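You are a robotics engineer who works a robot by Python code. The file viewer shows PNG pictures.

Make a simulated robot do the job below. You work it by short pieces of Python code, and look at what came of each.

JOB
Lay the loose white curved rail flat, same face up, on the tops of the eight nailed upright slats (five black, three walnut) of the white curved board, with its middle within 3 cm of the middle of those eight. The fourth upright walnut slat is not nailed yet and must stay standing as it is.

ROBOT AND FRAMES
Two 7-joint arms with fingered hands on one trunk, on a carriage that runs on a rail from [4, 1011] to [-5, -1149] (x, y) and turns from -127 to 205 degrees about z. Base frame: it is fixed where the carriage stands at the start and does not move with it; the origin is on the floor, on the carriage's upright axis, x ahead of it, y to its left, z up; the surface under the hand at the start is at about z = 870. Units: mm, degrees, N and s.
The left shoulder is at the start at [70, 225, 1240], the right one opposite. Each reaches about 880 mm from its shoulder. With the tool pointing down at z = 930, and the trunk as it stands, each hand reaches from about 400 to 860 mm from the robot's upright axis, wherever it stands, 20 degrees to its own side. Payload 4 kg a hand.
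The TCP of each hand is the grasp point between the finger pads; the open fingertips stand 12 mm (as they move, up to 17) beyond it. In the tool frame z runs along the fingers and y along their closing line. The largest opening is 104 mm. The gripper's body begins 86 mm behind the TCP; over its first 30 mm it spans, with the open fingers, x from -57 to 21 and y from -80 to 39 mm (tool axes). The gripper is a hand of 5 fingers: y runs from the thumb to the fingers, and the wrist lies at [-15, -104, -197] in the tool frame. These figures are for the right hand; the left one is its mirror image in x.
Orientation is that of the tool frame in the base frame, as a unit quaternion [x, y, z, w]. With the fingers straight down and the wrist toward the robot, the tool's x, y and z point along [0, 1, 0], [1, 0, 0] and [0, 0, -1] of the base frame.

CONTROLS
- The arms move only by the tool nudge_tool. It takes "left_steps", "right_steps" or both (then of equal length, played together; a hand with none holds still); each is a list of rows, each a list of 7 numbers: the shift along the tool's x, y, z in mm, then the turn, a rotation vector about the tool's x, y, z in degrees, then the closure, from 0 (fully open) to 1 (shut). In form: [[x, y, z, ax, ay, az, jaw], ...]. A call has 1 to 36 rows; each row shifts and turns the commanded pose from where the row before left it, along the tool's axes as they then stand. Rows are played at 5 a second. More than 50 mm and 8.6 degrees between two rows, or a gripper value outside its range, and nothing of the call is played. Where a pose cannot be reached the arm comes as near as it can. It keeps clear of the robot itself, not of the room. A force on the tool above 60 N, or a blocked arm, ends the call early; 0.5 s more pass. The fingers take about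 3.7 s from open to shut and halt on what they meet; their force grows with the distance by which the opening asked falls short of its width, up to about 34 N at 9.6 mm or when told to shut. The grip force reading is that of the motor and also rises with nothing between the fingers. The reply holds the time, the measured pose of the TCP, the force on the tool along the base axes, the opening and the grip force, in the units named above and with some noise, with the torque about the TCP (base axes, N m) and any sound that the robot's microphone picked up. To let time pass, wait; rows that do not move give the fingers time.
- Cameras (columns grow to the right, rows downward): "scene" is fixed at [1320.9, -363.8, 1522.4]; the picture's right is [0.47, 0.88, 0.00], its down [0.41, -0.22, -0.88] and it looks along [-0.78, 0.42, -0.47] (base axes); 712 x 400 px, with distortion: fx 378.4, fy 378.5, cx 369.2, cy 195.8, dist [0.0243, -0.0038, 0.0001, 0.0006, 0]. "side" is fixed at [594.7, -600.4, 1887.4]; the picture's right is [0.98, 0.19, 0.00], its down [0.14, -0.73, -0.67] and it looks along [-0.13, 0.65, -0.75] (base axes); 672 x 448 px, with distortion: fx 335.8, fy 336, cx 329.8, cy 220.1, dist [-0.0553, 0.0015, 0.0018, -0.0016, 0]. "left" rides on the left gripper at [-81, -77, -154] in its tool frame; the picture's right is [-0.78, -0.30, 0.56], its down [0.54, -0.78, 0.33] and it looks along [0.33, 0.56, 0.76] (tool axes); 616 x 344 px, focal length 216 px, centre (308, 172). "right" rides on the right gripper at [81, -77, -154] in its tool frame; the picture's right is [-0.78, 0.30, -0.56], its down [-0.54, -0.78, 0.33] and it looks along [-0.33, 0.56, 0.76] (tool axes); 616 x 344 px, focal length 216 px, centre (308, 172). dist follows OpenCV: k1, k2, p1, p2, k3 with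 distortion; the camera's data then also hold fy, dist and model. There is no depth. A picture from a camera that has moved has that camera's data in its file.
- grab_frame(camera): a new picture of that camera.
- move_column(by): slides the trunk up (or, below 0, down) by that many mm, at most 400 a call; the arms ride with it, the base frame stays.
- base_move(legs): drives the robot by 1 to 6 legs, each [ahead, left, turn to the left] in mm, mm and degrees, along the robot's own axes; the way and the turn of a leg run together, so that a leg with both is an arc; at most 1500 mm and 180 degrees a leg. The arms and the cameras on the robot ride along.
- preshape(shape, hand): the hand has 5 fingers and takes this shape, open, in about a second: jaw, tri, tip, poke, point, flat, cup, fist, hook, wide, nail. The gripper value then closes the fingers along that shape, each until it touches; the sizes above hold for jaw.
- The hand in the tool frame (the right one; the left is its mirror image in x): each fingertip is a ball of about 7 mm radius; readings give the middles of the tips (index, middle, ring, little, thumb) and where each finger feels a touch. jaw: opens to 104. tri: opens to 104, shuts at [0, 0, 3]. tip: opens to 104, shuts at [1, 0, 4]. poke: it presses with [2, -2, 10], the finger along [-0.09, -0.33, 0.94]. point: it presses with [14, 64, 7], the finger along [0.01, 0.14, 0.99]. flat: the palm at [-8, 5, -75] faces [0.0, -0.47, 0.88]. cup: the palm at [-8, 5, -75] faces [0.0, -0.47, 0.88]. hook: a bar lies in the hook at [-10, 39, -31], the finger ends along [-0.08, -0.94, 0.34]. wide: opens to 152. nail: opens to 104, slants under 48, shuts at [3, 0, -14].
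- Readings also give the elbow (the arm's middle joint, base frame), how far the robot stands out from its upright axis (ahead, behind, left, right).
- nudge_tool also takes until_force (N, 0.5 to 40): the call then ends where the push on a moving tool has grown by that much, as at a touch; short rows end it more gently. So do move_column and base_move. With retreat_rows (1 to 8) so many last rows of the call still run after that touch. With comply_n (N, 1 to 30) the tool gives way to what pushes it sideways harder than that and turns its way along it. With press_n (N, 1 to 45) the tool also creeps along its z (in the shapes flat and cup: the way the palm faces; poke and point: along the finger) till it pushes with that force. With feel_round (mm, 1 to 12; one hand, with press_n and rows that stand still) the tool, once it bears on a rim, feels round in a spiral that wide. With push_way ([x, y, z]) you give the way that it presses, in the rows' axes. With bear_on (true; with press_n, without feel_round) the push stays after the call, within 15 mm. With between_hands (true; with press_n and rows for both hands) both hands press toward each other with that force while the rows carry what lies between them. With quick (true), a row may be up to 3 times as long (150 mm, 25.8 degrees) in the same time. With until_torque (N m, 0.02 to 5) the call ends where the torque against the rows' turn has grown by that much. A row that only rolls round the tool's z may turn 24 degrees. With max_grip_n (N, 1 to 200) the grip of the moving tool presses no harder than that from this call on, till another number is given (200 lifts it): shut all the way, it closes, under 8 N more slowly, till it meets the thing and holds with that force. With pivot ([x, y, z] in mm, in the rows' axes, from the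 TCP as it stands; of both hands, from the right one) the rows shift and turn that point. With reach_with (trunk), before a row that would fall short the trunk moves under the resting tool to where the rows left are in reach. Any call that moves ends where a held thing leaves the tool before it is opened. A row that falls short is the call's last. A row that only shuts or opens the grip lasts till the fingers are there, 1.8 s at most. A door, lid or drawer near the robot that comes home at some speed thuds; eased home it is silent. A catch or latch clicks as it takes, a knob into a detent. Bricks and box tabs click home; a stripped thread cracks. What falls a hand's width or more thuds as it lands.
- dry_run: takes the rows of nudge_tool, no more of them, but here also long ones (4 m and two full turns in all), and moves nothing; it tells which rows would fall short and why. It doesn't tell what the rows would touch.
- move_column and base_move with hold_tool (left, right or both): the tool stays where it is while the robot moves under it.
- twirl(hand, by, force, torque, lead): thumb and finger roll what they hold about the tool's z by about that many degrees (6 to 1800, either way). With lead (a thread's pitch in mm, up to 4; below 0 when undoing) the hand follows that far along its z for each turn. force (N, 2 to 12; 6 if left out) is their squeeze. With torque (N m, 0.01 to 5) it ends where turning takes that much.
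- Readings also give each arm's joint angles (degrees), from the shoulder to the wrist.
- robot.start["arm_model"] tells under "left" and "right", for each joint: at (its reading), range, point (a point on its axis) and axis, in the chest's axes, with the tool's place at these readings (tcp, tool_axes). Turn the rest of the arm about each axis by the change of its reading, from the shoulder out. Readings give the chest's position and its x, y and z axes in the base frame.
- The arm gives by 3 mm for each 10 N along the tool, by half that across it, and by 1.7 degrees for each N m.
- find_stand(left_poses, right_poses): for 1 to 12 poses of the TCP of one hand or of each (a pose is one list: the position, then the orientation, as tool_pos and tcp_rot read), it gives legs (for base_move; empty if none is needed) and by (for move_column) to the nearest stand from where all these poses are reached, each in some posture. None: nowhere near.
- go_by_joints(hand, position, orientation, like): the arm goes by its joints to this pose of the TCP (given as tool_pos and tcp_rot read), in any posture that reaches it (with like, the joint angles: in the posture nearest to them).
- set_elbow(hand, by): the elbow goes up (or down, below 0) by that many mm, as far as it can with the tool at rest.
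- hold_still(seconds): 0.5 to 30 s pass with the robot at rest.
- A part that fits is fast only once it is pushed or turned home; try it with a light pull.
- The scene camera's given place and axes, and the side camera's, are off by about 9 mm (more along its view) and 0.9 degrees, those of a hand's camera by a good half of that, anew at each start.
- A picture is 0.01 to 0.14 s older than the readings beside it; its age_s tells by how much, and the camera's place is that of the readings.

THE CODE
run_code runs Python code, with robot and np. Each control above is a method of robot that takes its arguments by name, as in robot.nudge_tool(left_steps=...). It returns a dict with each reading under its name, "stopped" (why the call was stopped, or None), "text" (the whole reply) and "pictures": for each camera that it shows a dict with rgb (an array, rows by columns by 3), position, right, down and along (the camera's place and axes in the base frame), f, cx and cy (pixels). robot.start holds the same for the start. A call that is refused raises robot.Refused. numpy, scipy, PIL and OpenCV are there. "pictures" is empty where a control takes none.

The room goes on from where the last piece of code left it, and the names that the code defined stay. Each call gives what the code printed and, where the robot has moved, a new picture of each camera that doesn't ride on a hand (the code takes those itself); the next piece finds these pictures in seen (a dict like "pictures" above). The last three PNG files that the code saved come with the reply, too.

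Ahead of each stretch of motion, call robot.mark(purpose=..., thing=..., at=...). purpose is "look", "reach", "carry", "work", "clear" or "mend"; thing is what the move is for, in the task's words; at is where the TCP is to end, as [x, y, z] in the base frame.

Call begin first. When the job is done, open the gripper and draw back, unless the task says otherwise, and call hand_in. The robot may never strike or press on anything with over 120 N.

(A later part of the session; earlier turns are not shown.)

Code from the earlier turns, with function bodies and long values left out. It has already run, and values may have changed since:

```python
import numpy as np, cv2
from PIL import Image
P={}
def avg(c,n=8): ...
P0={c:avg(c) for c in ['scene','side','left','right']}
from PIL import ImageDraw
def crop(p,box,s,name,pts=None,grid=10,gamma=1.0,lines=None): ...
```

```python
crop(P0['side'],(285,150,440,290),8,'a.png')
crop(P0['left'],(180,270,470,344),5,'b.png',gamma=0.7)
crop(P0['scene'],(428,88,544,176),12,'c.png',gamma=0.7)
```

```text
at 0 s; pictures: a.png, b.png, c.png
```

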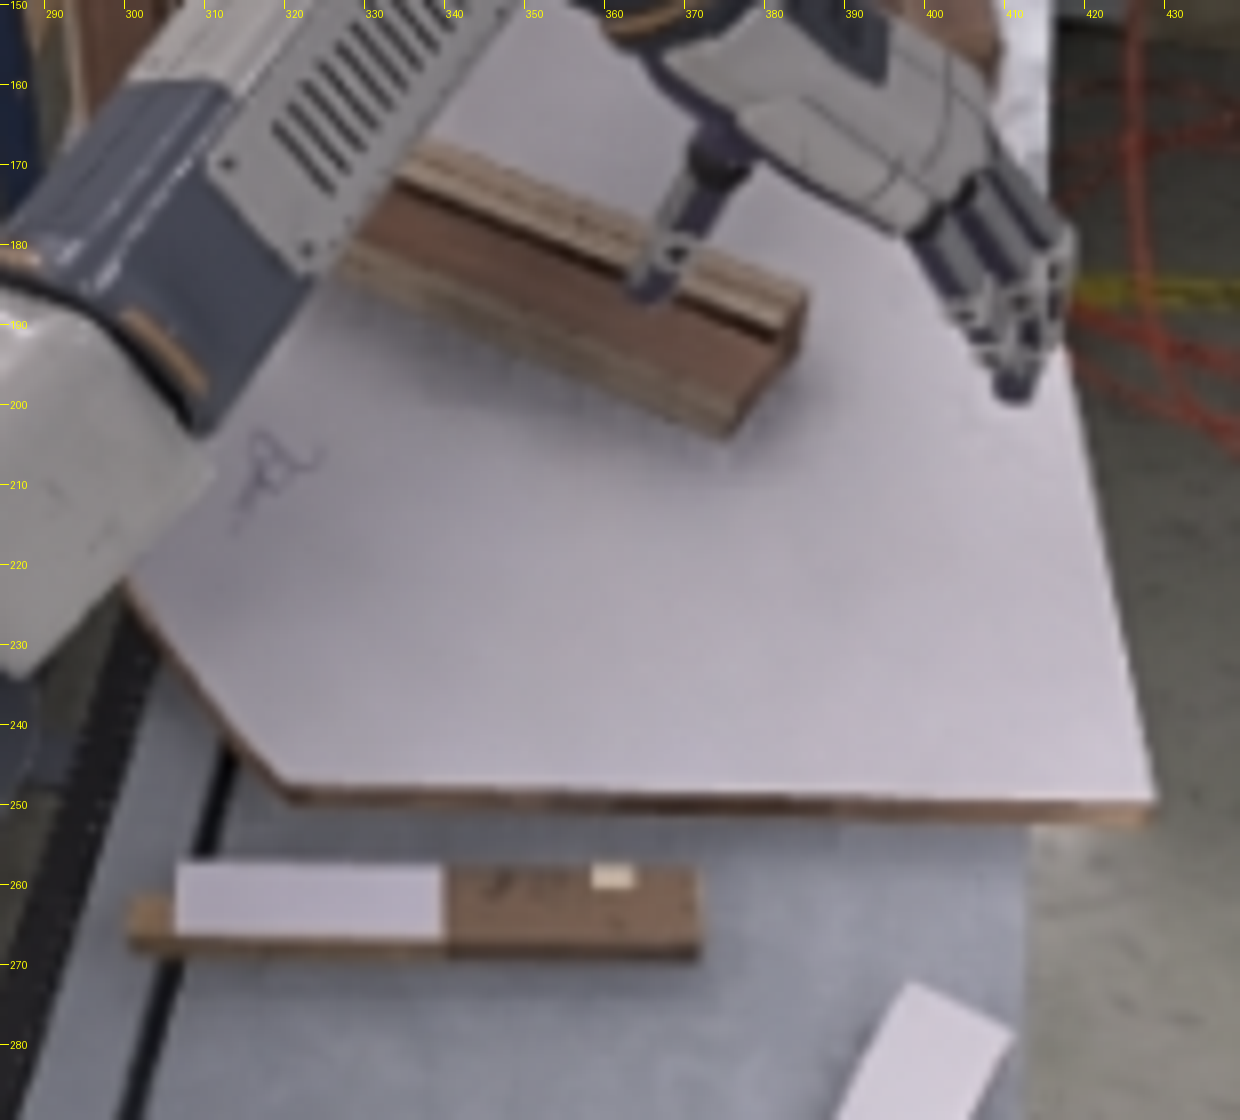

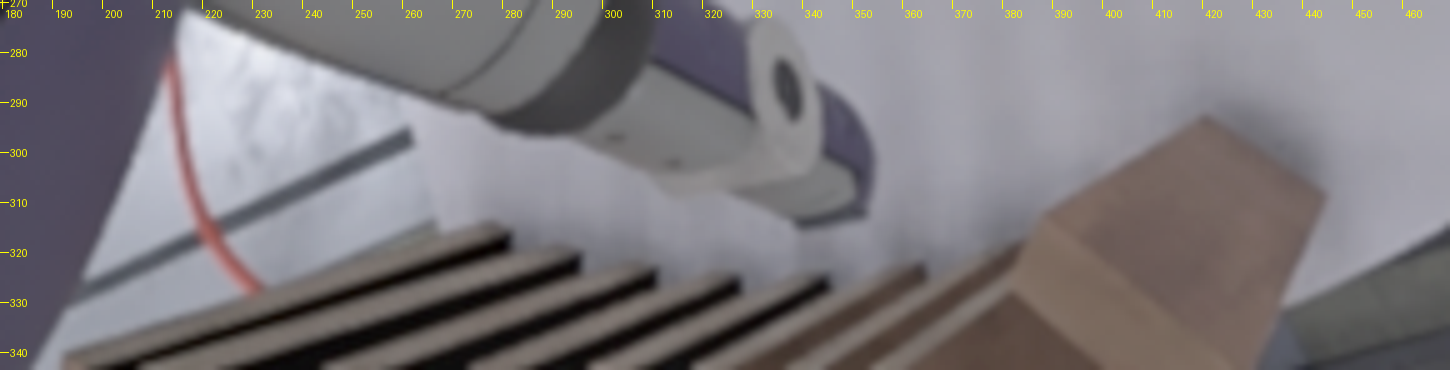

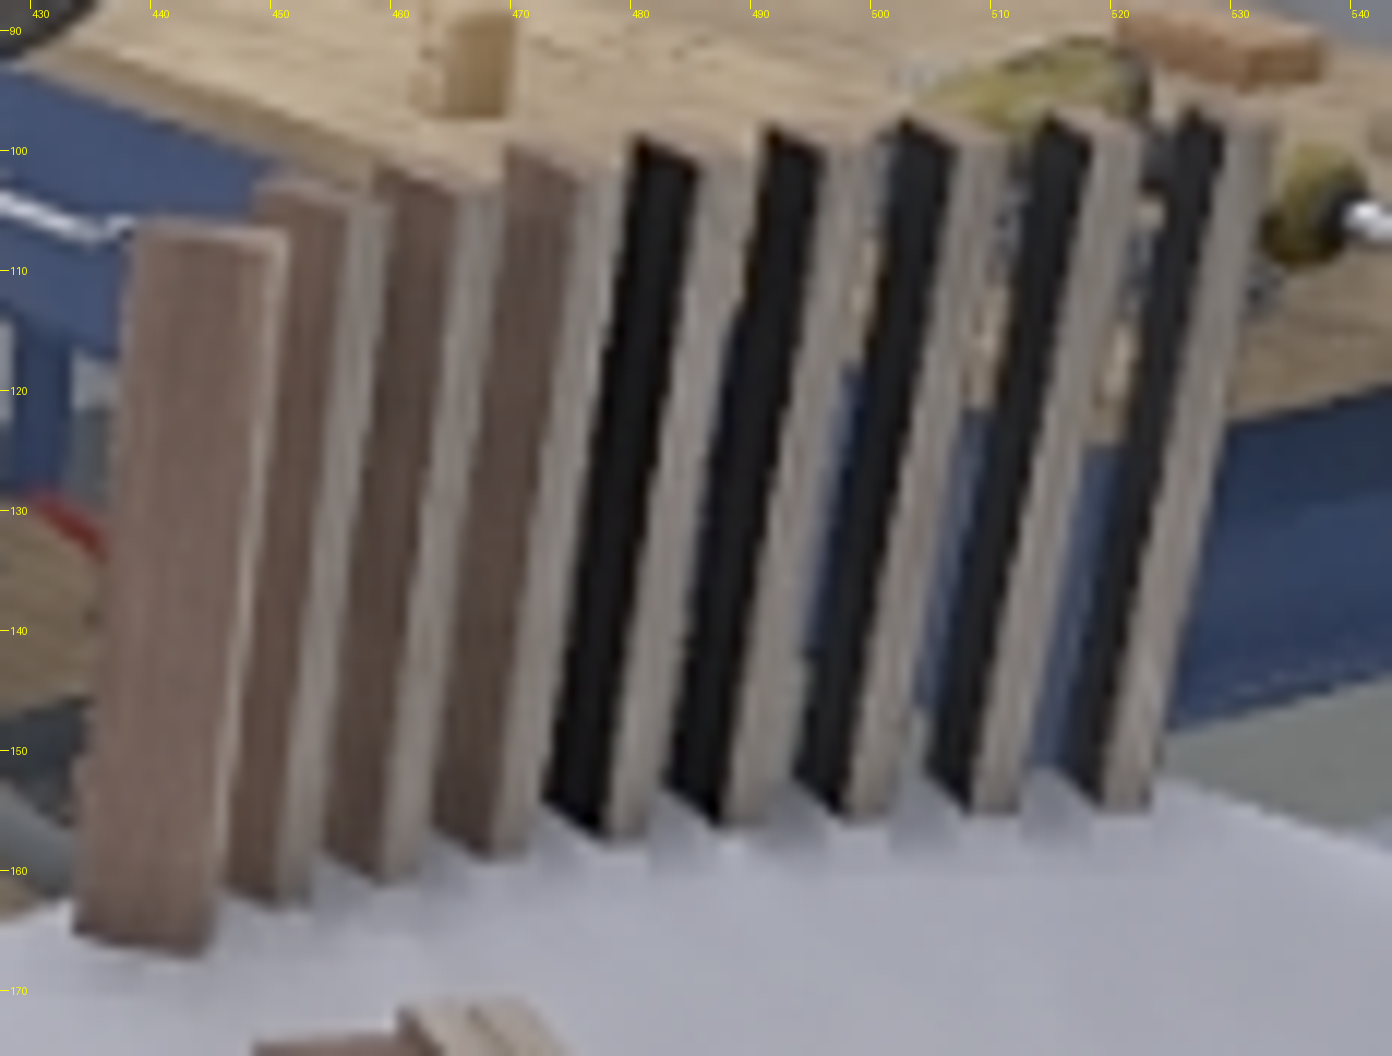

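```python
from scipy.spatial.transform import Rotation as Rot
from scipy.optimize import least_squares
np.set_printoptions(precision=1,suppress=True,linewidth=160)
def camR(p):
    M=np.array([p['right'],p['down'],p['along']]).T
    U,_,V=np.linalg.svd(M); return U@V
def Kd(p):
    return np.array([[p['f'],0,p['cx']],[0,p.get('fy',p['f']),p['cy']],[0,0,1.]]),np.array(p.get('dist',np.zeros(5)),float)
def pose(p,d=None):
    R=camR(p); c=np.array(p['position'],float)
    if d is not None:
        c=c+R@d[:3]; R=R@Rot.from_rotvec(np.radians(d[3:6])).as_matrix()
    return R,c
def proj(p,X,d=None):
    R,c=pose(p,d); X=np.atleast_2d(X); Y=(X-c)@R
    K,D=Kd(p); x=Y[:,0]/Y[:,2]; y=Y[:,1]/Y[:,2]; r2=x*x+y*y
    k=1+D[0]*r2+D[1]*r2*r2
    xd=x*k+2*D[2]*x*y+D[3]*(r2+2*x*x); yd=y*k+D[2]*(r2+2*y*y)+2*D[3]*x*y
    return np.c_[K[0,0]*xd+K[0,2],K[1,1]*yd+K[1,2]]
def ray(p,uv,d=None):
    R,c=pose(p,d); K,D=Kd(p)
    n=cv2.undistortPoints(np.array(uv,float).reshape(-1,1,2),K,D).reshape(-1,2)
    v=np.c_[n,np.ones(len(n))]@R.T
    return c,v/np.linalg.norm(v,axis=1,keepdims=True)
def onz(p,uv,z,d=None):
    c,v=ray(p,uv,d); return c+v*((z-c[2])/v[:,2])[:,None]
def tri(rs):
    A=np.zeros((3,3));b=np.zeros(3)
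    for c,v in rs:
        v=v.ravel();M=np.eye(3)-np.outer(v,v);A+=M;b+=M@c
    return np.linalg.solve(A,b)
def px(b0,b1,s): return lambda X,Y:(b0+X/s-0.5,b1+Y/s-0.5)
s1=px(350,260,8);c1=px(240,255,8);r1=px(130,130,5);l1=px(350,0,5);s2=px(285,150,8);c2=px(330,160,7);c3=px(428,88,12);l2=px(180,270,5);s3=px(275,70,10)
OBS={
'A':dict(side=s1(391,101),scene=c1(1339,104),right=r1(484,402),left=l1(751,118)),
'B':dict(side=s1(496,152),scene=c1(1367,213),left=l1(722,55)),
'C':dict(side=s1(358,1005),scene=c1(178,570)),
'D':dict(side=s1(215,1009),scene=c1(96,463),right=r1(1047,775)),
'E':dict(side=s2(1157,799),scene=c2(980,828),right=r1(386,107),left=l1(385,195)),
'F':dict(side=s2(287,785),scene=c2(298,366),left=l1(1235,567)),
'G1':dict(side=s2(698,866),scene=c2(492,594),right=r1(280,555),left=l1(823,275)),
'G2':dict(side=s2(700,942),scene=c2(418,626),right=r1(374,578),left=l1(912,203)),
'G3':dict(side=s2(443,865),scene=c2(312,463),right=r1(141,866),left=l1(1126,378)),
'G4':dict(side=s2(443,938),scene=c2(247,494),right=r1(252,882),left=l1(1229,299)),
'G5':dict(side=s2(177,862),scene=c2(157,355)),
'G6':dict(side=s2(176,934),scene=c2(90,377)),
'Lb1':dict(scene=c3(205,957),left=l2(1207,115)),
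'Lb2':dict(scene=c3(75,935),left=l2(1328,196)),
'Lt1':dict(scene=c3(275,245),left=l2(1043,213),side=s3(268,552)),
'Lt2':dict(scene=c3(135,232),side=s3(172,575)),
'b8':dict(scene=c3(1103,812),left=l2(511,232)),
'b7':dict(scene=c3(972,815),left=l2(581,253)),
'b6':dict(scene=c3(843,822),left=l2(657,268)),
'b5':dict(scene=c3(722,830),left=l2(740,276)),
'b4':dict(scene=c3(606,842),left=l2(828,275)),
't7':dict(scene=c3(1095,138),side=s3(507,197)),
't6':dict(scene=c3(958,143),side=s3(452,238)),
't5':dict(scene=c3(824,150),side=s3(400,283)),
't4':dict(scene=c3(699,162),side=s3(355,332)),
'o7':dict(scene=c3(1047,113),side=s3(432,172)),
'o6':dict(scene=c3(902,116),side=s3(373,217)),
'o5':dict(scene=c3(765,122),side=s3(319,263)),
'o4':dict(scene=c3(635,135),side=s3(270,312)),
'st1':dict(scene=c2(834,105),left=l1(362,1107)),
'st2':dict(scene=c2(1186,306),left=l1(90,658),side=s2(808,289)),
}
X0={k:tri([ray(P0[c],uv) for c,uv in o.items()]) for k,o in OBS.items()}
for k in OBS: print(k,X0[k],{c:(proj(P0[c],X0[k])[0]-uv).round(1).tolist() for c,uv in OBS[k].items()})
cams=['scene','side','left','right'];keys=list(OBS)
def res(x):
    D={c:x[6*i:6*i+6] for i,c in enumerate(cams)};X=dict(zip(keys,x[24:-2].reshape(-1,3)));r=[]
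    for k in keys:
        for c,uv in OBS[k].items(): r+=list((proj(P0[c],X[k],D[c])[0]-uv)/0.4)
    for c in cams:
        s=1 if c in('scene','side') else .55
        r+=list(D[c]/(s*np.array([5,5,7,.55,.55,.55])))
    for k in ['A','B','C','D','E','F','Lb1','Lb2','b8','b7','b6','b5','b4']: r.append((X[k][2]-x[-2])/1.)
    for k in ['Lt1','Lt2','t7','t6','t5','t4','o7','o6','o5','o4']: r.append((X[k][2]-x[-1])/.5)
    for a,b in [('Lb1','Lt1'),('Lb2','Lt2'),('b7','t7'),('b6','t6'),('b5','t5'),('b4','t4')]: r+=list((X[a]-X[b])[:2]/.5)
    return np.array(r)
sol=least_squares(res,np.r_[np.zeros(24),np.ravel([X0[k] for k in keys]),888,1130],loss='soft_l1')
DD={c:sol.x[6*i:6*i+6] for i,c in enumerate(cams)};X1=dict(zip(keys,sol.x[24:-2].reshape(-1,3)))
print({c:DD[c].round(2).tolist() for c in cams},sol.x[-2:])
for k in OBS: print(k,X1[k],{c:(proj(P0[c],X1[k],DD[c])[0]-uv).round(1).tolist() for c,uv in OBS[k].items()})
```

```text
A [701.7  71.9 909. ] {'side': [-1.7, -1.6], 'scene': [-1.8, 2.7], 'right': [-0.2, 1.5], 'left': [-4.0, -1.9]}
B [745.3  52.7 907.5] {'side': [-2.4, -1.0], 'scene': [-2.1, 2.4], 'left': [-3.8, -1.6]}
C [ 717.2 -297.8  912.8] {'side': [-0.1, -2.9], 'scene': [-3.2, 2.3]}
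D [ 667.6 -306.5  908.9] {'side': [-0.7, -3.1], 'scene': [-2.4, 2.8], 'right': [0.6, 0.0]}
E [806.6 184.7 911.7] {'side': [-1.6, -0.5], 'scene': [-1.2, 2.1], 'right': [-0.3, 0.8], 'left': [-2.8, -1.8]}
F [415.  127.4 908.5] {'side': [-1.5, -1.9], 'scene': [-1.9, 1.8], 'left': [-5.5, -1.8]}
G1 [606.4 112.8 908.7] {'side': [-1.2, -0.9], 'scene': [-1.2, 1.8], 'right': [-1.0, 2.3], 'left': [-4.5, -1.9]}
G2 [612.   74.5 909. ] {'side': [-1.0, -1.3], 'scene': [-1.5, 2.1], 'right': [-0.7, 2.7], 'left': [-5.0, -1.7]}
G3 [494.9  94.1 910.2] {'side': [-1.0, -1.6], 'scene': [-0.9, 2.3], 'right': [-1.2, 4.1], 'left': [-5.5, -2.2]}
G4 [501.4  57.4 909.7] {'side': [-0.9, -1.9], 'scene': [-1.6, 2.4], 'right': [-1.1, 3.4], 'left': [-5.9, -1.9]}
G5 [383.4  73.1 914.2] {'side': [0.4, -1.9], 'scene': [-1.6, 1.4]}
G6 [392.4  34.9 917.4] {'side': [0.4, -2.2], 'scene': [-1.9, 1.7]}
Lb1 [261.7 534.1 923.2] {'scene': [-1.6, 0.1], 'left': [-3.5, -1.2]}
Lb2 [227.2 509.2 923.4] {'scene': [-1.2, -0.0], 'left': [-3.2, -1.1]}
Lt1 [ 261.9  532.  1151.7] {'scene': [-1.9, 1.5], 'left': [-4.4, -3.3], 'side': [-0.2, -1.5]}
Lt2 [ 231.8  506.6 1153. ] {'scene': [-1.0, 1.2], 'side': [0.4, -1.4]}
b8 [316.4 878.3 922.6] {'scene': [-1.9, 1.0], 'left': [-3.1, -0.7]}
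b7 [296.4 837.2 922.9] {'scene': [-1.9, 0.9], 'left': [-3.2, -0.8]}
b6 [279.2 795.  923.2] {'scene': [-1.7, 0.7], 'left': [-3.0, -0.9]}
b5 [265.4 752.3 924. ] {'scene': [-1.8, 0.6], 'left': [-3.2, -1.0]}
b4 [255.1 709.4 924.8] {'scene': [-1.7, 0.5], 'left': [-3.3, -1.1]}
t7 [ 301.7  833.4 1156.6] {'scene': [-1.2, 1.4], 'side': [0.5, -1.4]}
t6 [ 285.   790.9 1156.5] {'scene': [-1.2, 1.4], 'side': [0.5, -1.4]}
t5 [ 270.9  747.2 1156.3] {'scene': [-1.2, 1.4], 'side': [0.5, -1.5]}
t4 [ 260.6  704.3 1155.2] {'scene': [-1.3, 1.5], 'side': [0.5, -1.6]}
o7 [ 261.6  856.1 1153.7] {'scene': [-1.1, 1.3], 'side': [0.5, -1.3]}
o6 [ 244.7  807.9 1154.5] {'scene': [-1.2, 1.4], 'side': [0.5, -1.4]}
o5 [ 230.8  761.2 1154.9] {'scene': [-1.2, 1.4], 'side': [0.5, -1.5]}
o4 [ 219.4  716.4 1153.8] {'scene': [-1.2, 1.4], 'side': [0.5, -1.5]}
st1 [369.8 462.1 951.9] {'scene': [-2.0, 0.1], 'left': [-4.1, -0.7]}
st2 [623.4 451.  955.7] {'scene': [-2.0, 2.1], 'left': [-2.6, -1.4], 'side': [-0.9, -0.9]}
{'scene': [-1.03, -1.33, -6.83, -0.71, -0.29, 0.38], 'side': [-0.25, -0.33, 8.42, -0.11, -0.14, 0.32], 'left': [-2.42, -0.16, 5.45, 0.05, 0.05, -0.38], 'right': [1.14, 4.33, -0.53, -0.06, -0.11, -0.27]} [ 902.3 1138.5]
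A [702.3  69.5 902.1] {'side': [-0.1, -0.4], 'scene': [-0.1, 0.2], 'right': [-0.1, -0.2], 'left': [0.1, -0.1]}
B [747.3  50.4 901.4] {'side': [-0.3, 0.0], 'scene': [0.0, -0.1], 'left': [-0.2, -0.4]}
C [ 712.9 -301.9  902.3] {'side': [0.0, -0.0], 'scene': [-0.0, 0.0]}
D [ 664.7 -312.2  902.6] {'side': [0.0, 0.1], 'scene': [-0.0, -0.0], 'right': [-0.2, -0.0]}
E [807.8 183.4 902.6] {'side': [-0.1, 0.4], 'scene': [0.3, -0.1], 'right': [0.0, -0.2], 'left': [0.4, 0.2]}
F [416.6 123.6 901.5] {'side': [-0.2, -0.2], 'scene': [-0.4, -0.2], 'left': [-0.1, -0.2]}
G1 [606.8 109.7 900.9] {'side': [0.1, 0.6], 'scene': [0.2, -0.3], 'right': [0.0, -0.1], 'left': [0.1, 0.1]}
G2 [612.7  71.3 902.2] {'side': [0.4, 0.1], 'scene': [0.0, -0.1], 'right': [0.0, 0.4], 'left': [-0.1, 0.0]}
G3 [495.   91.  903.2] {'side': [0.0, -0.0], 'scene': [0.6, 0.1], 'right': [0.2, 0.3], 'left': [-0.0, -0.0]}
G4 [501.5  53.9 903.3] {'side': [0.1, -0.3], 'scene': [-0.1, 0.1], 'right': [-0.0, -0.1], 'left': [0.1, 0.1]}
G5 [378.1  72.2 901.3] {'side': [-0.0, 0.0], 'scene': [0.0, -0.0]}
G6 [387.1  33.9 905.1] {'side': [0.0, -0.3], 'scene': [-0.2, 0.2]}
Lb1 [261.9 534.2 902.4] {'scene': [-0.2, 0.2], 'left': [-0.1, 0.4]}
Lb2 [227.4 508.8 902.5] {'scene': [0.2, 0.1], 'left': [-0.0, 0.1]}
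Lt1 [ 261.6  534.3 1138.6] {'scene': [-0.2, 0.2], 'left': [0.0, -0.1], 'side': [0.3, 0.0]}
Lt2 [ 227.4  508.9 1138.6] {'scene': [0.0, 0.0], 'side': [-0.1, 0.4]}
b8 [316.6 883.5 902.3] {'scene': [-0.0, -0.0], 'left': [-0.0, -0.0]}
b7 [296.4 842.  902.3] {'scene': [-0.1, -0.0], 'left': [0.0, -0.0]}
b6 [279.1 799.7 902.4] {'scene': [0.1, -0.0], 'left': [0.1, -0.0]}
b5 [264.9 756.5 902.6] {'scene': [-0.0, 0.1], 'left': [0.1, 0.0]}
b4 [254.5 713.1 902.7] {'scene': [-0.1, 0.2], 'left': [0.1, -0.0]}
t7 [ 296.4  842.  1138.5] {'scene': [0.2, 0.0], 'side': [-0.1, 0.0]}
t6 [ 279.1  799.6 1138.5] {'scene': [0.2, 0.1], 'side': [-0.2, 0.0]}
t5 [ 264.9  756.4 1138.5] {'scene': [0.3, 0.2], 'side': [-0.1, -0.1]}
t4 [ 254.4  713.  1138.5] {'scene': [0.3, 0.1], 'side': [-0.1, -0.3]}
o7 [ 258.5  859.9 1138.4] {'scene': [-0.0, -0.6], 'side': [0.1, 0.1]}
o6 [ 240.8  812.9 1138.5] {'scene': [-0.0, -0.2], 'side': [0.1, 0.1]}
o5 [ 226.1  767.  1138.5] {'scene': [0.0, -0.0], 'side': [0.0, 0.0]}
o4 [ 215.3  720.7 1138.5] {'scene': [-0.0, -0.2], 'side': [0.1, 0.0]}
st1 [373.2 459.  935.5] {'scene': [-0.7, 0.0], 'left': [-0.2, -0.0]}
st2 [625.5 450.9 945.8] {'scene': [-0.2, 0.0], 'left': [-0.0, 0.1], 'side': [0.3, -0.1]}
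at 0 s; pictures: none, as the robot has not moved
```

```python
from scipy.ndimage import map_coordinates
# slat inner-front bottom corners from the scene camera
bs=[c3(275,910),c3(380,886),c3(490,862),c3(606,842),c3(722,830),c3(843,822),c3(972,815),c3(1103,812)]
B=onz(P0['scene'],bs,902.3,DD['scene']);print(B,np.linalg.norm(np.diff(B,axis=0),axis=1))
def circ(Q):
    A=np.c_[2*Q[:,:2],np.ones(len(Q))];s=np.linalg.lstsq(A,(Q[:,:2]**2).sum(1),rcond=None)[0]
    return s[:2],np.sqrt(s[2]+s[0]**2+s[1]**2)
cc,rr=circ(B);print(cc,rr,np.degrees(np.arctan2(cc[1]-B[:,1],cc[0]-B[:,0])))
outer=onz(P0['side'],[s1(391,101),s1(311,240),s1(257,400),s1(222,560),s1(207,720),s1(207,880),s1(215,1009)],902.3,DD['side'])
inner=onz(P0['side'],[s1(496,152),s1(447,240),s1(391,400),s1(357,560),s1(345,720),s1(348,880),s1(358,1005)],902.3,DD['side'])
print(circ(outer),circ(inner))
print(onz(P0['scene'],[c1(186,615),c1(1367,256)],884.3,DD['scene']))
AM=robot.start['arm_model']
def fk(h,q):
    m=AM[h];R=np.eye(3);t=np.zeros(3);pts=[]
    for i in range(7):
        p=np.array(m['point'][i]);a=np.array(m['axis'][i]);pts.append(R@p+t)
        Ri=Rot.from_rotvec(a/np.linalg.norm(a)*np.radians(q[i]-m['at'][i])).as_matrix()
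        t=t+R@(p-Ri@p);R=R@Ri
    return R@np.array(m['tcp'])+t,R@np.array(m['tool_axes']).T,np.array(pts)
R0=np.array([[0,1,0],[1,0,0],[0,0,-1.]])
def Rz(a): return Rot.from_euler('z',a,degrees=True).as_matrix()
def ik(h,p,R,q0,w=0.02):
    lo,hi=np.array(AM[h]['range']).T
    def f(q):
        a,b,_=fk(h,q);return np.r_[a-p,300*Rot.from_matrix(b@R.T).as_rotvec(),w*(q-q0)]
    s=least_squares(f,np.clip(q0,lo+1.1,hi-1.1),bounds=(lo+1,hi-1));return s.x,np.linalg.norm(s.fun[:6])
q=np.array(AM['right']['at'])
qg,e=ik('right',np.array([678,-120,905-1240]),Rz(-5.6)@R0,q);print('grasp',qg,e,fk('right',qg)[2][3]+[0,0,1240])
for th,by in [(50,250),(60,200),(70,200),(70,250),(80,200),(90,150),(90,200)]:
  for cz in [1240,1400]:
    o=np.array([0,by,cz]);p=Rz(-th)@(np.array([240,745,1160])-o)
    qq,e=ik('right',p,Rz(-13.5-th)@R0,qg);print(th,by,cz,p,qq,round(e,1),'elbow',Rz(th)@fk('right',qq)[2][3]+o)
quat=lambda R:Rot.from_matrix(R).as_quat().tolist()
print(robot.find_stand(right_poses=[[240,745,1160]+quat(Rz(-13.5)@R0)]))
print(robot.find_stand(right_poses=[[678,-120,900]+quat(Rz(-5.6)@R0)]))
print(robot.find_stand(left_poses=[[678,-120,900]+quat(Rz(-5.6)@R0),[240,745,1160]+quat(Rz(-13.5)@R0)]))
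```

```text
[[242.  579.9 902.3]
 [243.6 623.5 902.3]
 [246.  669.5 902.3]
 [252.2 715.7 902.3]
 [263.9 757.8 902.3]
 [279.1 799.1 902.3]
 [296.5 842.3 902.3]
 [316.8 883.5 902.3]] [43.6 46.  46.7 43.6 44.  46.6 45.9]
[802.4 602.3] 560.3724151526791 [  2.3  -2.2  -6.9 -11.6 -16.1 -20.6 -25.4 -30.1]
(array([1257.8, -178.1]), np.float64(607.5510340036501)) (array([1285.8, -180.1]), np.float64(585.3212659618792))
[[ 711.6 -302.   884.3]
 [ 748.    50.8  884.3]]
grasp [  80.8   27.4  -99.7   80.2 -132.8   60.1 -105.4] 0.00895121263250113 [ 376.5 -363.8 1187.1]
50 250 1240 [533.5 134.3 -80. ] [ 112.6  -22.  -100.2   52.   -89.8  114.   -50.5] 1.8 elbow [ 289.4  471.5 1354.8]
50 250 1400 [ 533.5  134.3 -240. ] [  86.4  -21.   -93.6   55.4 -116.5  114.   -44.6] 0.0 elbow [ 308.8  486.4 1379.1]
60 200 1240 [592.   64.7 -80. ] [ 110.9  -17.2 -105.1   44.9  -89.8  114.   -53.3] 0.0 elbow [ 276.7  467.5 1348.7]
60 200 1400 [ 592.    64.7 -240. ] [  85.6  -14.7  -91.3   49.8 -119.3  114.   -46.9] 0.0 elbow [ 299.8  480.5 1374.6]
70 200 1240 [594.2 -39.1 -80. ] [ 114.    -1.3 -108.9   61.9  -84.   114.   -42.9] 0.0 elbow [ 317.6  491.8 1372. ]
70 200 1400 [ 594.2  -39.1 -240. ] [  89.6    1.5  -97.5   65.6 -107.9  114.   -35.7] 0.0 elbow [ 341.2  512.5 1395.2]
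70 250 1240 [547.2 -56.2 -80. ] [ 117.3    5.4 -108.1   77.9  -79.5  114.   -33.4] 0.0 elbow [ 352.   521.3 1390.3]
70 250 1400 [ 547.2  -56.2 -240. ] [  92.4    7.5 -100.7   81.1 -101.1  114.   -25.4] 0.0 elbow [ 375.   549.3 1410.8]
80 200 1240 [ 578.4 -141.7  -80. ] [ 117.4   13.4 -112.9   75.4  -80.4  114.   -35.1] 0.0 elbow [ 346.1  515.6 1387.3]
80 200 1400 [ 578.4 -141.7 -240. ] [  92.1   16.8 -100.6   78.7 -102.3  114.   -27.3] 0.0 elbow [ 369.3  542.2 1408.3]
90 150 1240 [ 595. -240.  -80.] [ 118.1   22.3 -117.6   72.8  -82.1  114.   -37.5] 0.0 elbow [ 337.6  507.8 1383.1]
90 150 1400 [ 595. -240. -240.] [  91.5   26.8 -100.    76.2 -104.2  114.   -29.9] 0.0 elbow [ 360.7  532.3 1404.5]
90 200 1240 [ 545. -240.  -80.] [ 122.3   27.5 -118.2   86.9  -77.9  114.   -29. ] 0.0 elbow [ 366.4  536.8 1397.5]
90 200 1400 [ 545. -240. -240.] [  94.1   32.  -103.1   90.   -99.   114.   -20.7] 0.0 elbow [ 388.6  568.2 1416.6]
{'stopped': None, 'text': 'legs: [[1.8, 446.1, 0.0], [0.0, 0.0, 30.0]]\nby: 0.0', 'legs': [[1.8, 446.1, 0.0], [0.0, 0.0, 30.0]], 'by': 0.0, 'pictures': {}}
{'stopped': None, 'text': 'legs: []\nby: 0.0', 'legs': [], 'by': 0.0, 'pictures': {}}
{'stopped': None, 'text': 'legs: [[0.3, 71.1, 0.0], [0.0, 0.0, -30.0]]\nby: 0.0', 'legs': [[0.3, 71.1, 0.0], [0.0, 0.0, -30.0]], 'by': 0.0, 'pictures': {}}
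at 0 s; pictures: scene, side
```

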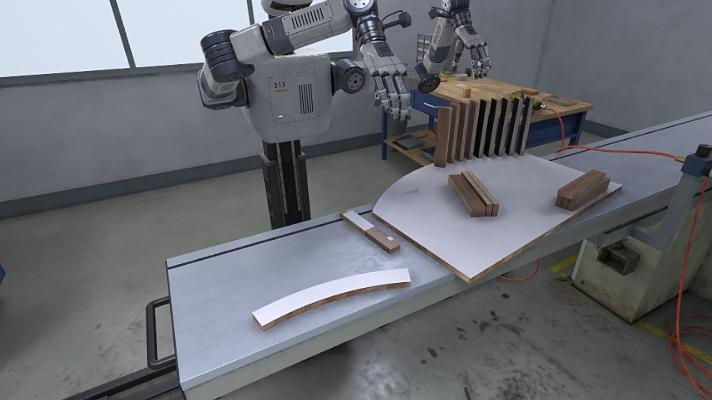

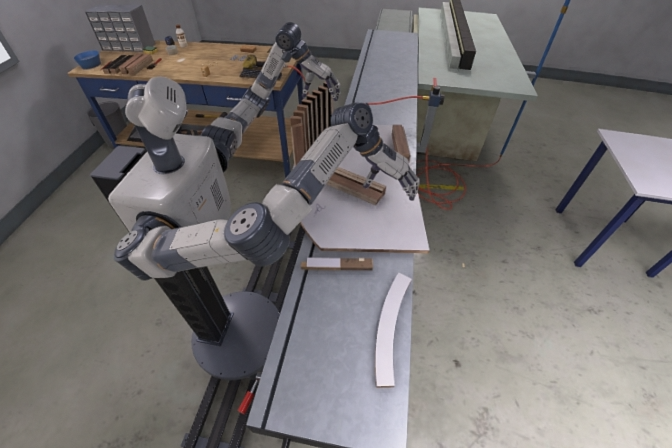

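```python
from scipy.optimize import minimize
from scipy.spatial.transform import Slerp
def Ry(a): return Rot.from_euler('y',a,degrees=True).as_matrix()
TILT=7
print((R0@Ry(TILT)@np.array([[6,30,8],[-11,30,9],[-27,30,5],[-42,30,-10],[-15,-104,-197]]).T).T)
def best(h,p,R,q0):
    lo,hi=np.array(AM[h]['range']).T
    def f(q):
        a,b,_=fk(h,q);m=np.minimum(q-lo,hi-q)
        return np.r_[a-p,300*Rot.from_matrix(b@R.T).as_rotvec(),2*np.exp(-m/15)]
    s=least_squares(f,q0);return s.x,np.minimum(s.x-lo,hi-s.x).min()
for th,by in [(50,300),(60,250),(60,300),(70,200),(70,250),(80,200)]:
  for cz in [1340,1420]:
    o=np.array([0,by,cz]);p=Rz(-th)@(np.array([240,752,1160])-o)
    qq,e=ik('right',p,Rz(-14-th)@R0@Ry(TILT),qg);qb,m=best('right',p,Rz(-14-th)@R0@Ry(TILT),qq)
    print(th,by,cz,qq,qb,round(m,1),'elbow',Rz(th)@fk('right',qb)[2][3]+o)
def state(n=4):
    rs=[robot.grab_frame(camera='right') for i in range(n)]
    return rs
r=robot.grab_frame(camera='right');print(r.keys())
def rows_from(poses,p0,Rm0,jaws):
    rows=[];p=np.array(p0,float);R=Rm0
    for (pn,Rn),j in zip(poses,jaws):
        rows.append([float(v) for v in np.r_[R.T@(pn-p),np.degrees(Rot.from_matrix(R.T@Rn).as_rotvec()),j]]);p=pn;R=Rn
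    return rows
def bez(C,s):
    C=[np.array(c,float) for c in C]
    while len(C)>1: C=[a+(b-a)*s for a,b in zip(C[:-1],C[1:])]
    return C[0]
def path(C,Ra,Rb,n,j0,j1,ease=True):
    t=np.arange(1,n+1)/n;s=(0.5-0.5*np.cos(np.pi*t))*0.75+0.25*t if ease else t
    sl=Slerp([0,1],Rot.from_matrix([Ra,Rb]))
    return rows_from([(bez(C,x),sl(min(x,1)).as_matrix()) for x in s],C[0],Ra,j0+(j1-j0)*t)
pS=np.array([624.8,60.8,1281.6]);RS=Rot.from_quat(robot.start['right_tcp_rot']).as_matrix()
RG=Rz(-5.6)@R0@Ry(TILT);pPre=np.array([678,-118,975.])
rows=path([pS,[675,-110,1150],pPre],RS,RG,13,0,0.2)
print(np.array(rows));print(robot.dry_run(right_steps=rows)['text'])
```

```text
[[  30.     6.9   -7.2]
 [  30.    -9.8  -10.3]
 [  30.   -26.2   -8.3]
 [  30.   -42.9    4.8]
 [-104.   -38.9  193.7]]
50 300 1340 [  98.1  -12.   -96.2   78.1 -103.6  114.   -28.3] [ 111.8  -15.2 -110.8   78.1  -86.1   99.6  -27. ] 7.8 elbow [ 329.5  509.9 1453.4]
50 300 1420 [  85.1  -12.1  -96.3   76.9 -116.5  114.   -27.9] [  98.9  -15.4 -111.4   76.9  -97.4  100.   -23.5] 7.6 elbow [ 340.   523.9 1462.6]
60 250 1340 [  97.6   -5.1  -97.4   74.1 -104.1  114.   -29.4] [ 112.6   -9.8 -117.3   74.1  -82.7   97.5  -28.4] 13.2 elbow [ 319.8  504.3 1459.1]
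60 250 1420 [  84.7   -5.1  -94.9   72.9 -117.3  114.   -29.1] [ 100.8   -9.6 -116.6   72.9  -93.    97.1  -24.4] 13.4 elbow [ 329.4  519.4 1473.3]
60 300 1340 [100.5   0.3 -99.3  88.2 -97.9 114.  -20. ] [ 117.7   -5.6 -118.5   88.2  -79.    94.8  -20.5] 17.4 elbow [ 337.1  535.6 1487.9]
60 300 1420 [  88.     0.2  -99.    87.1 -109.9  114.   -19. ] [ 105.3   -5.7 -118.8   87.1  -89.4   94.8  -15.6] 17.3 elbow [ 348.8  557.1 1499.7]
70 200 1340 [  97.1    2.9  -98.3   70.9 -105.1  114.   -30.9] [ 112.4   -2.8 -122.6   70.9  -81.2   96.7  -29.9] 18.3 elbow [ 312.6  498.5 1458.9]
70 200 1420 [  84.1    2.9  -93.    69.6 -118.7  114.   -30.8] [ 101.5   -2.4 -120.8   69.6  -90.4   95.4  -25.8] 19.6 elbow [ 320.3  513.6 1477.3]
70 250 1340 [ 100.3    8.5 -100.9   85.5  -98.4  114.   -21.2] [ 117.1    1.6 -123.3   85.5  -78.6   94.9  -21.7] 20.1 elbow [ 334.   530.7 1485.2]
70 250 1420 [  87.6    8.6  -98.1   84.4 -110.5  114.   -20.2] [ 105.6    1.9 -122.4   84.4  -88.1   94.   -16.9] 21.0 elbow [ 343.1  551.6 1501.1]
80 200 1340 [ 100.1   17.6 -102.3   83.1  -99.6  114.   -23. ] [ 115.7   10.8 -126.    83.1  -80.6   96.5  -22.9] 18.5 elbow [ 334.7  525.6 1475.4]
80 200 1420 [  86.9   17.9  -96.8   82.  -111.8  114.   -22.1] [ 104.8   11.4 -124.1   82.   -89.1   94.7  -18.5] 20.3 elbow [ 340.7  544.4 1495.1]
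dict_keys(['stopped', 'text', 'taken', 'pictures'])
[[-10.1   3.    8.   -0.    0.2   0.2   0. ]
 [-16.6   4.9  13.7  -0.    0.4   0.3   0. ]
 [-21.6   6.5  19.1  -0.    0.5   0.4   0. ]
 [-24.5   7.5  23.9  -0.    0.6   0.5   0.1]
 [-25.2   7.8  27.9  -0.    0.7   0.5   0.1]
 [-24.    7.5  30.8  -0.    0.7   0.6   0.1]
 [-21.1   6.6  32.5  -0.    0.8   0.6   0.1]
 [-17.3   5.4  32.7  -0.    0.7   0.6   0.1]
 [-13.2   4.   31.3  -0.    0.7   0.5   0.1]
 [ -9.4   2.6  28.2  -0.    0.6   0.5   0.2]
 [ -6.2   1.5  23.5  -0.    0.5   0.4   0.2]
 [ -3.7   0.7  17.4  -0.    0.4   0.3   0.2]
 [ -1.8   0.3  10.4  -0.    0.2   0.2   0.2]]
every row is in reach
right fingertips at the last pose, as now bent (base frame): [[737.0, -117.0, 973.0], [736.0, -134.0, 970.0], [734.0, -151.0, 972.0], [731.0, -168.0, 989.0], [620.0, -112.0, 973.0]]
at 0 s; pictures: scene, side
```

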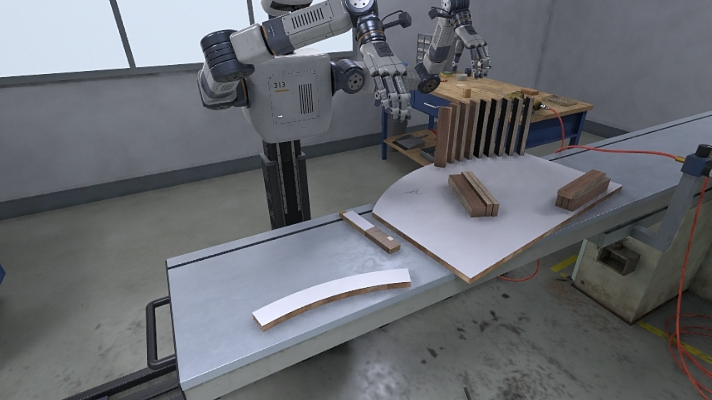

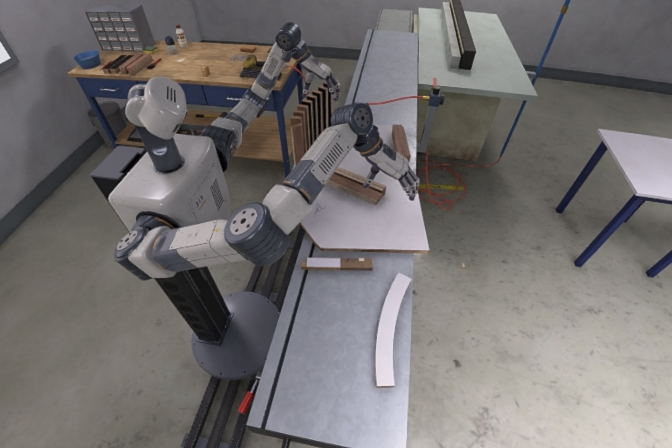

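```python
robot.mark(purpose="reach",thing="loose white curved rail",at=[678,-118,903])
r=robot.nudge_tool(right_steps=rows);print(r['text']);rPre=r
P1={c:avg(c) for c in ['scene','side','right','left']}
crop(P1['right'],(0,0,616,344),2,'a.png',grid=50,pts=proj(P1['right'],np.r_[outer,inner],DD['right']))
crop(P1['side'],(275,70,365,190),10,'b.png')
```

```text
t: 3.1
left_tool_pos: [348.0, 520.0, 1274.8]
left_tcp_rot: [0.707, 0.707, 0.0, 0.001]
left_contact_force: [-0.2, 0.7, -0.8]
left_torque: [0.0, 0.02, 0.05]
left_opening: 103.5
left_grasp_force: 0.1
left_shape: jaw
left_fingertips: [[-5.7, 57.5, 2.5], [11.3, 59.0, 4.5], [27.2, 60.0, -0.4], [43.1, 56.7, -19.0], [-0.1, -58.9, 1.6]]
left_joint angles: [-10.7, 80.5, 67.4, 107.5, 89.6, -110.3, 9.3]
left_elbow: [70.7, 561.9, 1201.3]
right_tool_pos: [677.6, -116.9, 973.8]
right_tcp_rot: [0.738, 0.671, 0.046, -0.043]
right_contact_force: [0.2, -0.3, -0.4]
right_torque: [0.01, 0.0, 0.0]
right_opening: 85.3
right_grasp_force: 0.1
right_shape: jaw
right_fingertips: [[6.7, 51.2, 4.9], [-10.9, 48.0, 3.9], [-26.7, 49.0, 0.5], [-42.4, 45.6, -14.0], [0.4, -46.3, 2.6]]
right_joint angles: [84.8, 32.2, -94.4, 85.3, -126.1, 60.2, -107.9]
right_elbow: [368.7, -391.1, 1211.3]
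right joints allow a turn about the tool's z of: [100.0, -40.0]
trunk travel left (down, up): [-735.0, 205.0]
robot x, y, heading: [0.2, -4.4, 0.1]
stands out: [751.0, 228.0, 1232.0, 1369.0]
chest position: [-0.6, -0.2, 1239.7]
chest axes: [[1.0, 0.0, 0.0001], [0.0, 1.0, 0.0002], [-0.0001, -0.0002, 1.0]]
at 3 s; pictures: scene, side, a.png, b.png
```

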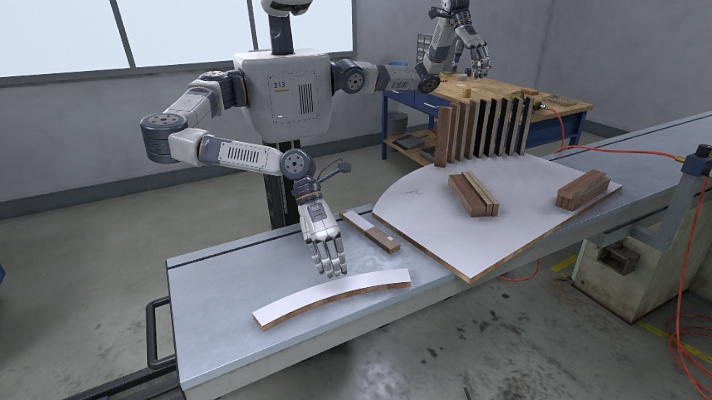

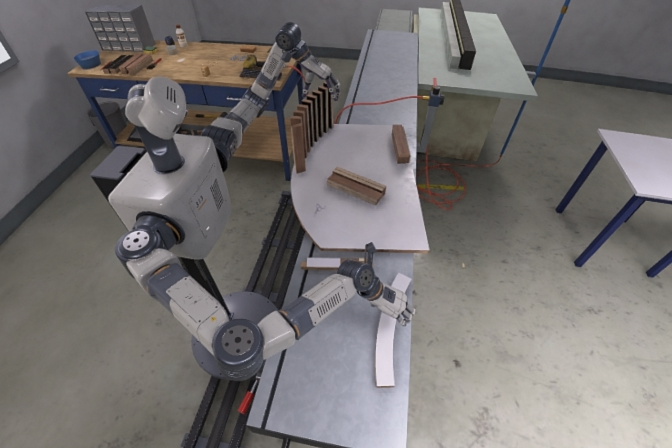

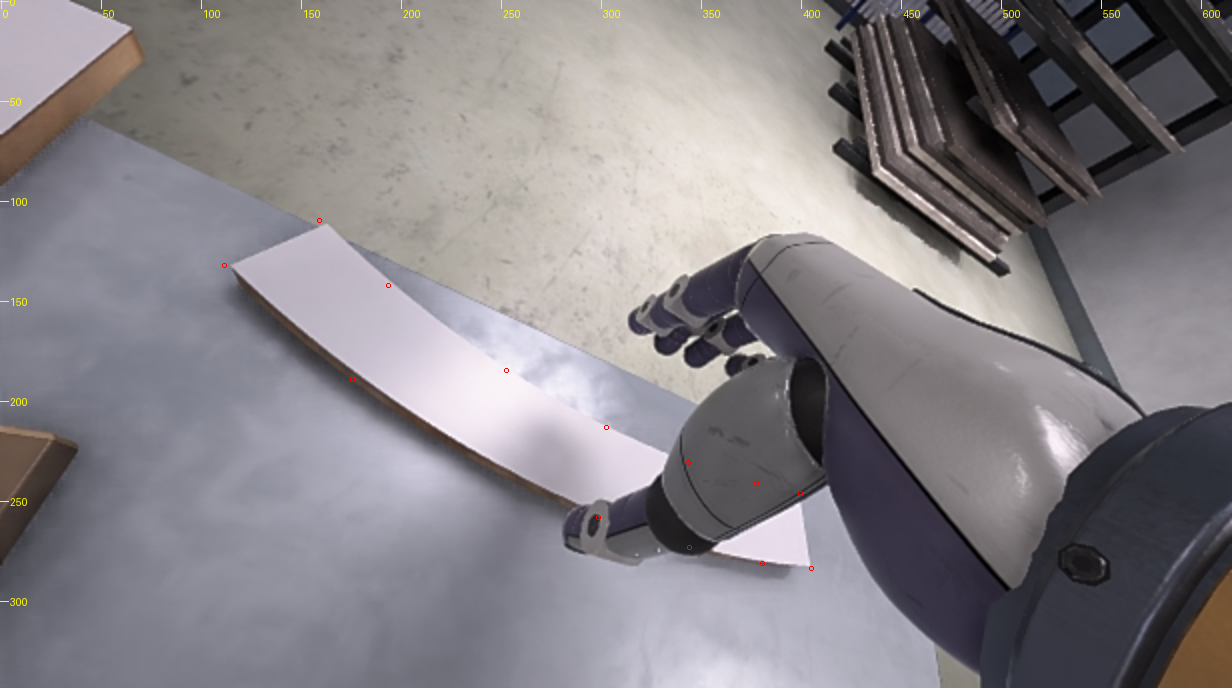

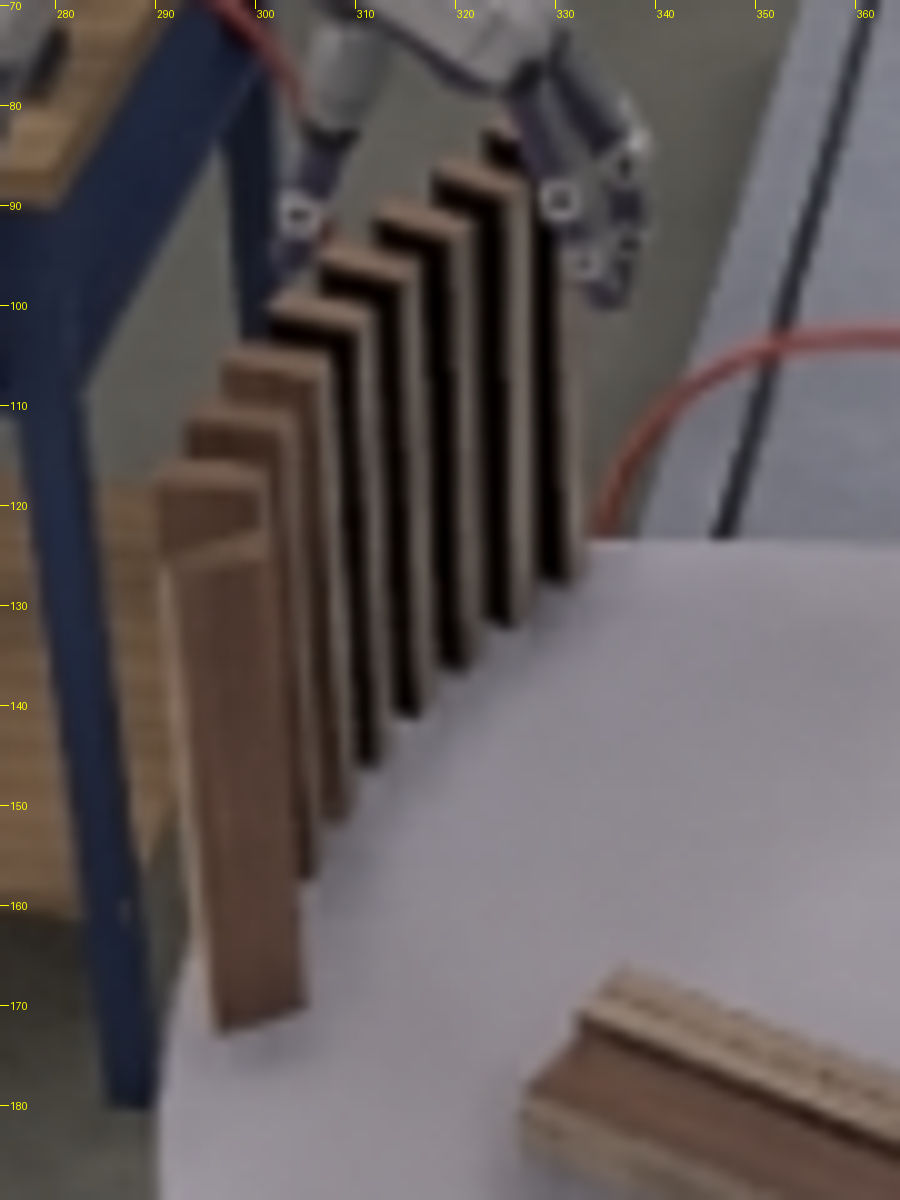

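```python
def tips(r,h='right'):
    return np.array(r[h+'_tool_pos'])+np.array(r[h+'_fingertips'])@Rot.from_quat(r[h+'_tcp_rot']).as_matrix().T
T1=tips(rPre)
def ball(p,X,d,rad=7):
    R,c=pose(p,d);v=(X-c)/np.linalg.norm(X-c);a=np.cross(v,[0,0,1]);a/=np.linalg.norm(a);b=np.cross(v,a);t=np.linspace(0,2*np.pi,20)
    return proj(p,X+rad*(np.outer(np.cos(t),a)+np.outer(np.sin(t),b)),d)
crop(P1['right'],(0,0,200,240),5,'a.png')
crop(P1['right'],(265,135,420,300),7,'b.png',lines=[(ball(P1['right'],x,DD['right']),'red') for x in T1])
crop(P1['scene'],(295,230,365,290),14,'c.png',lines=[(ball(P1['scene'],x,DD['scene']),'red') for x in T1])
```

```text
at 3 s; pictures: a.png, b.png, c.png
```

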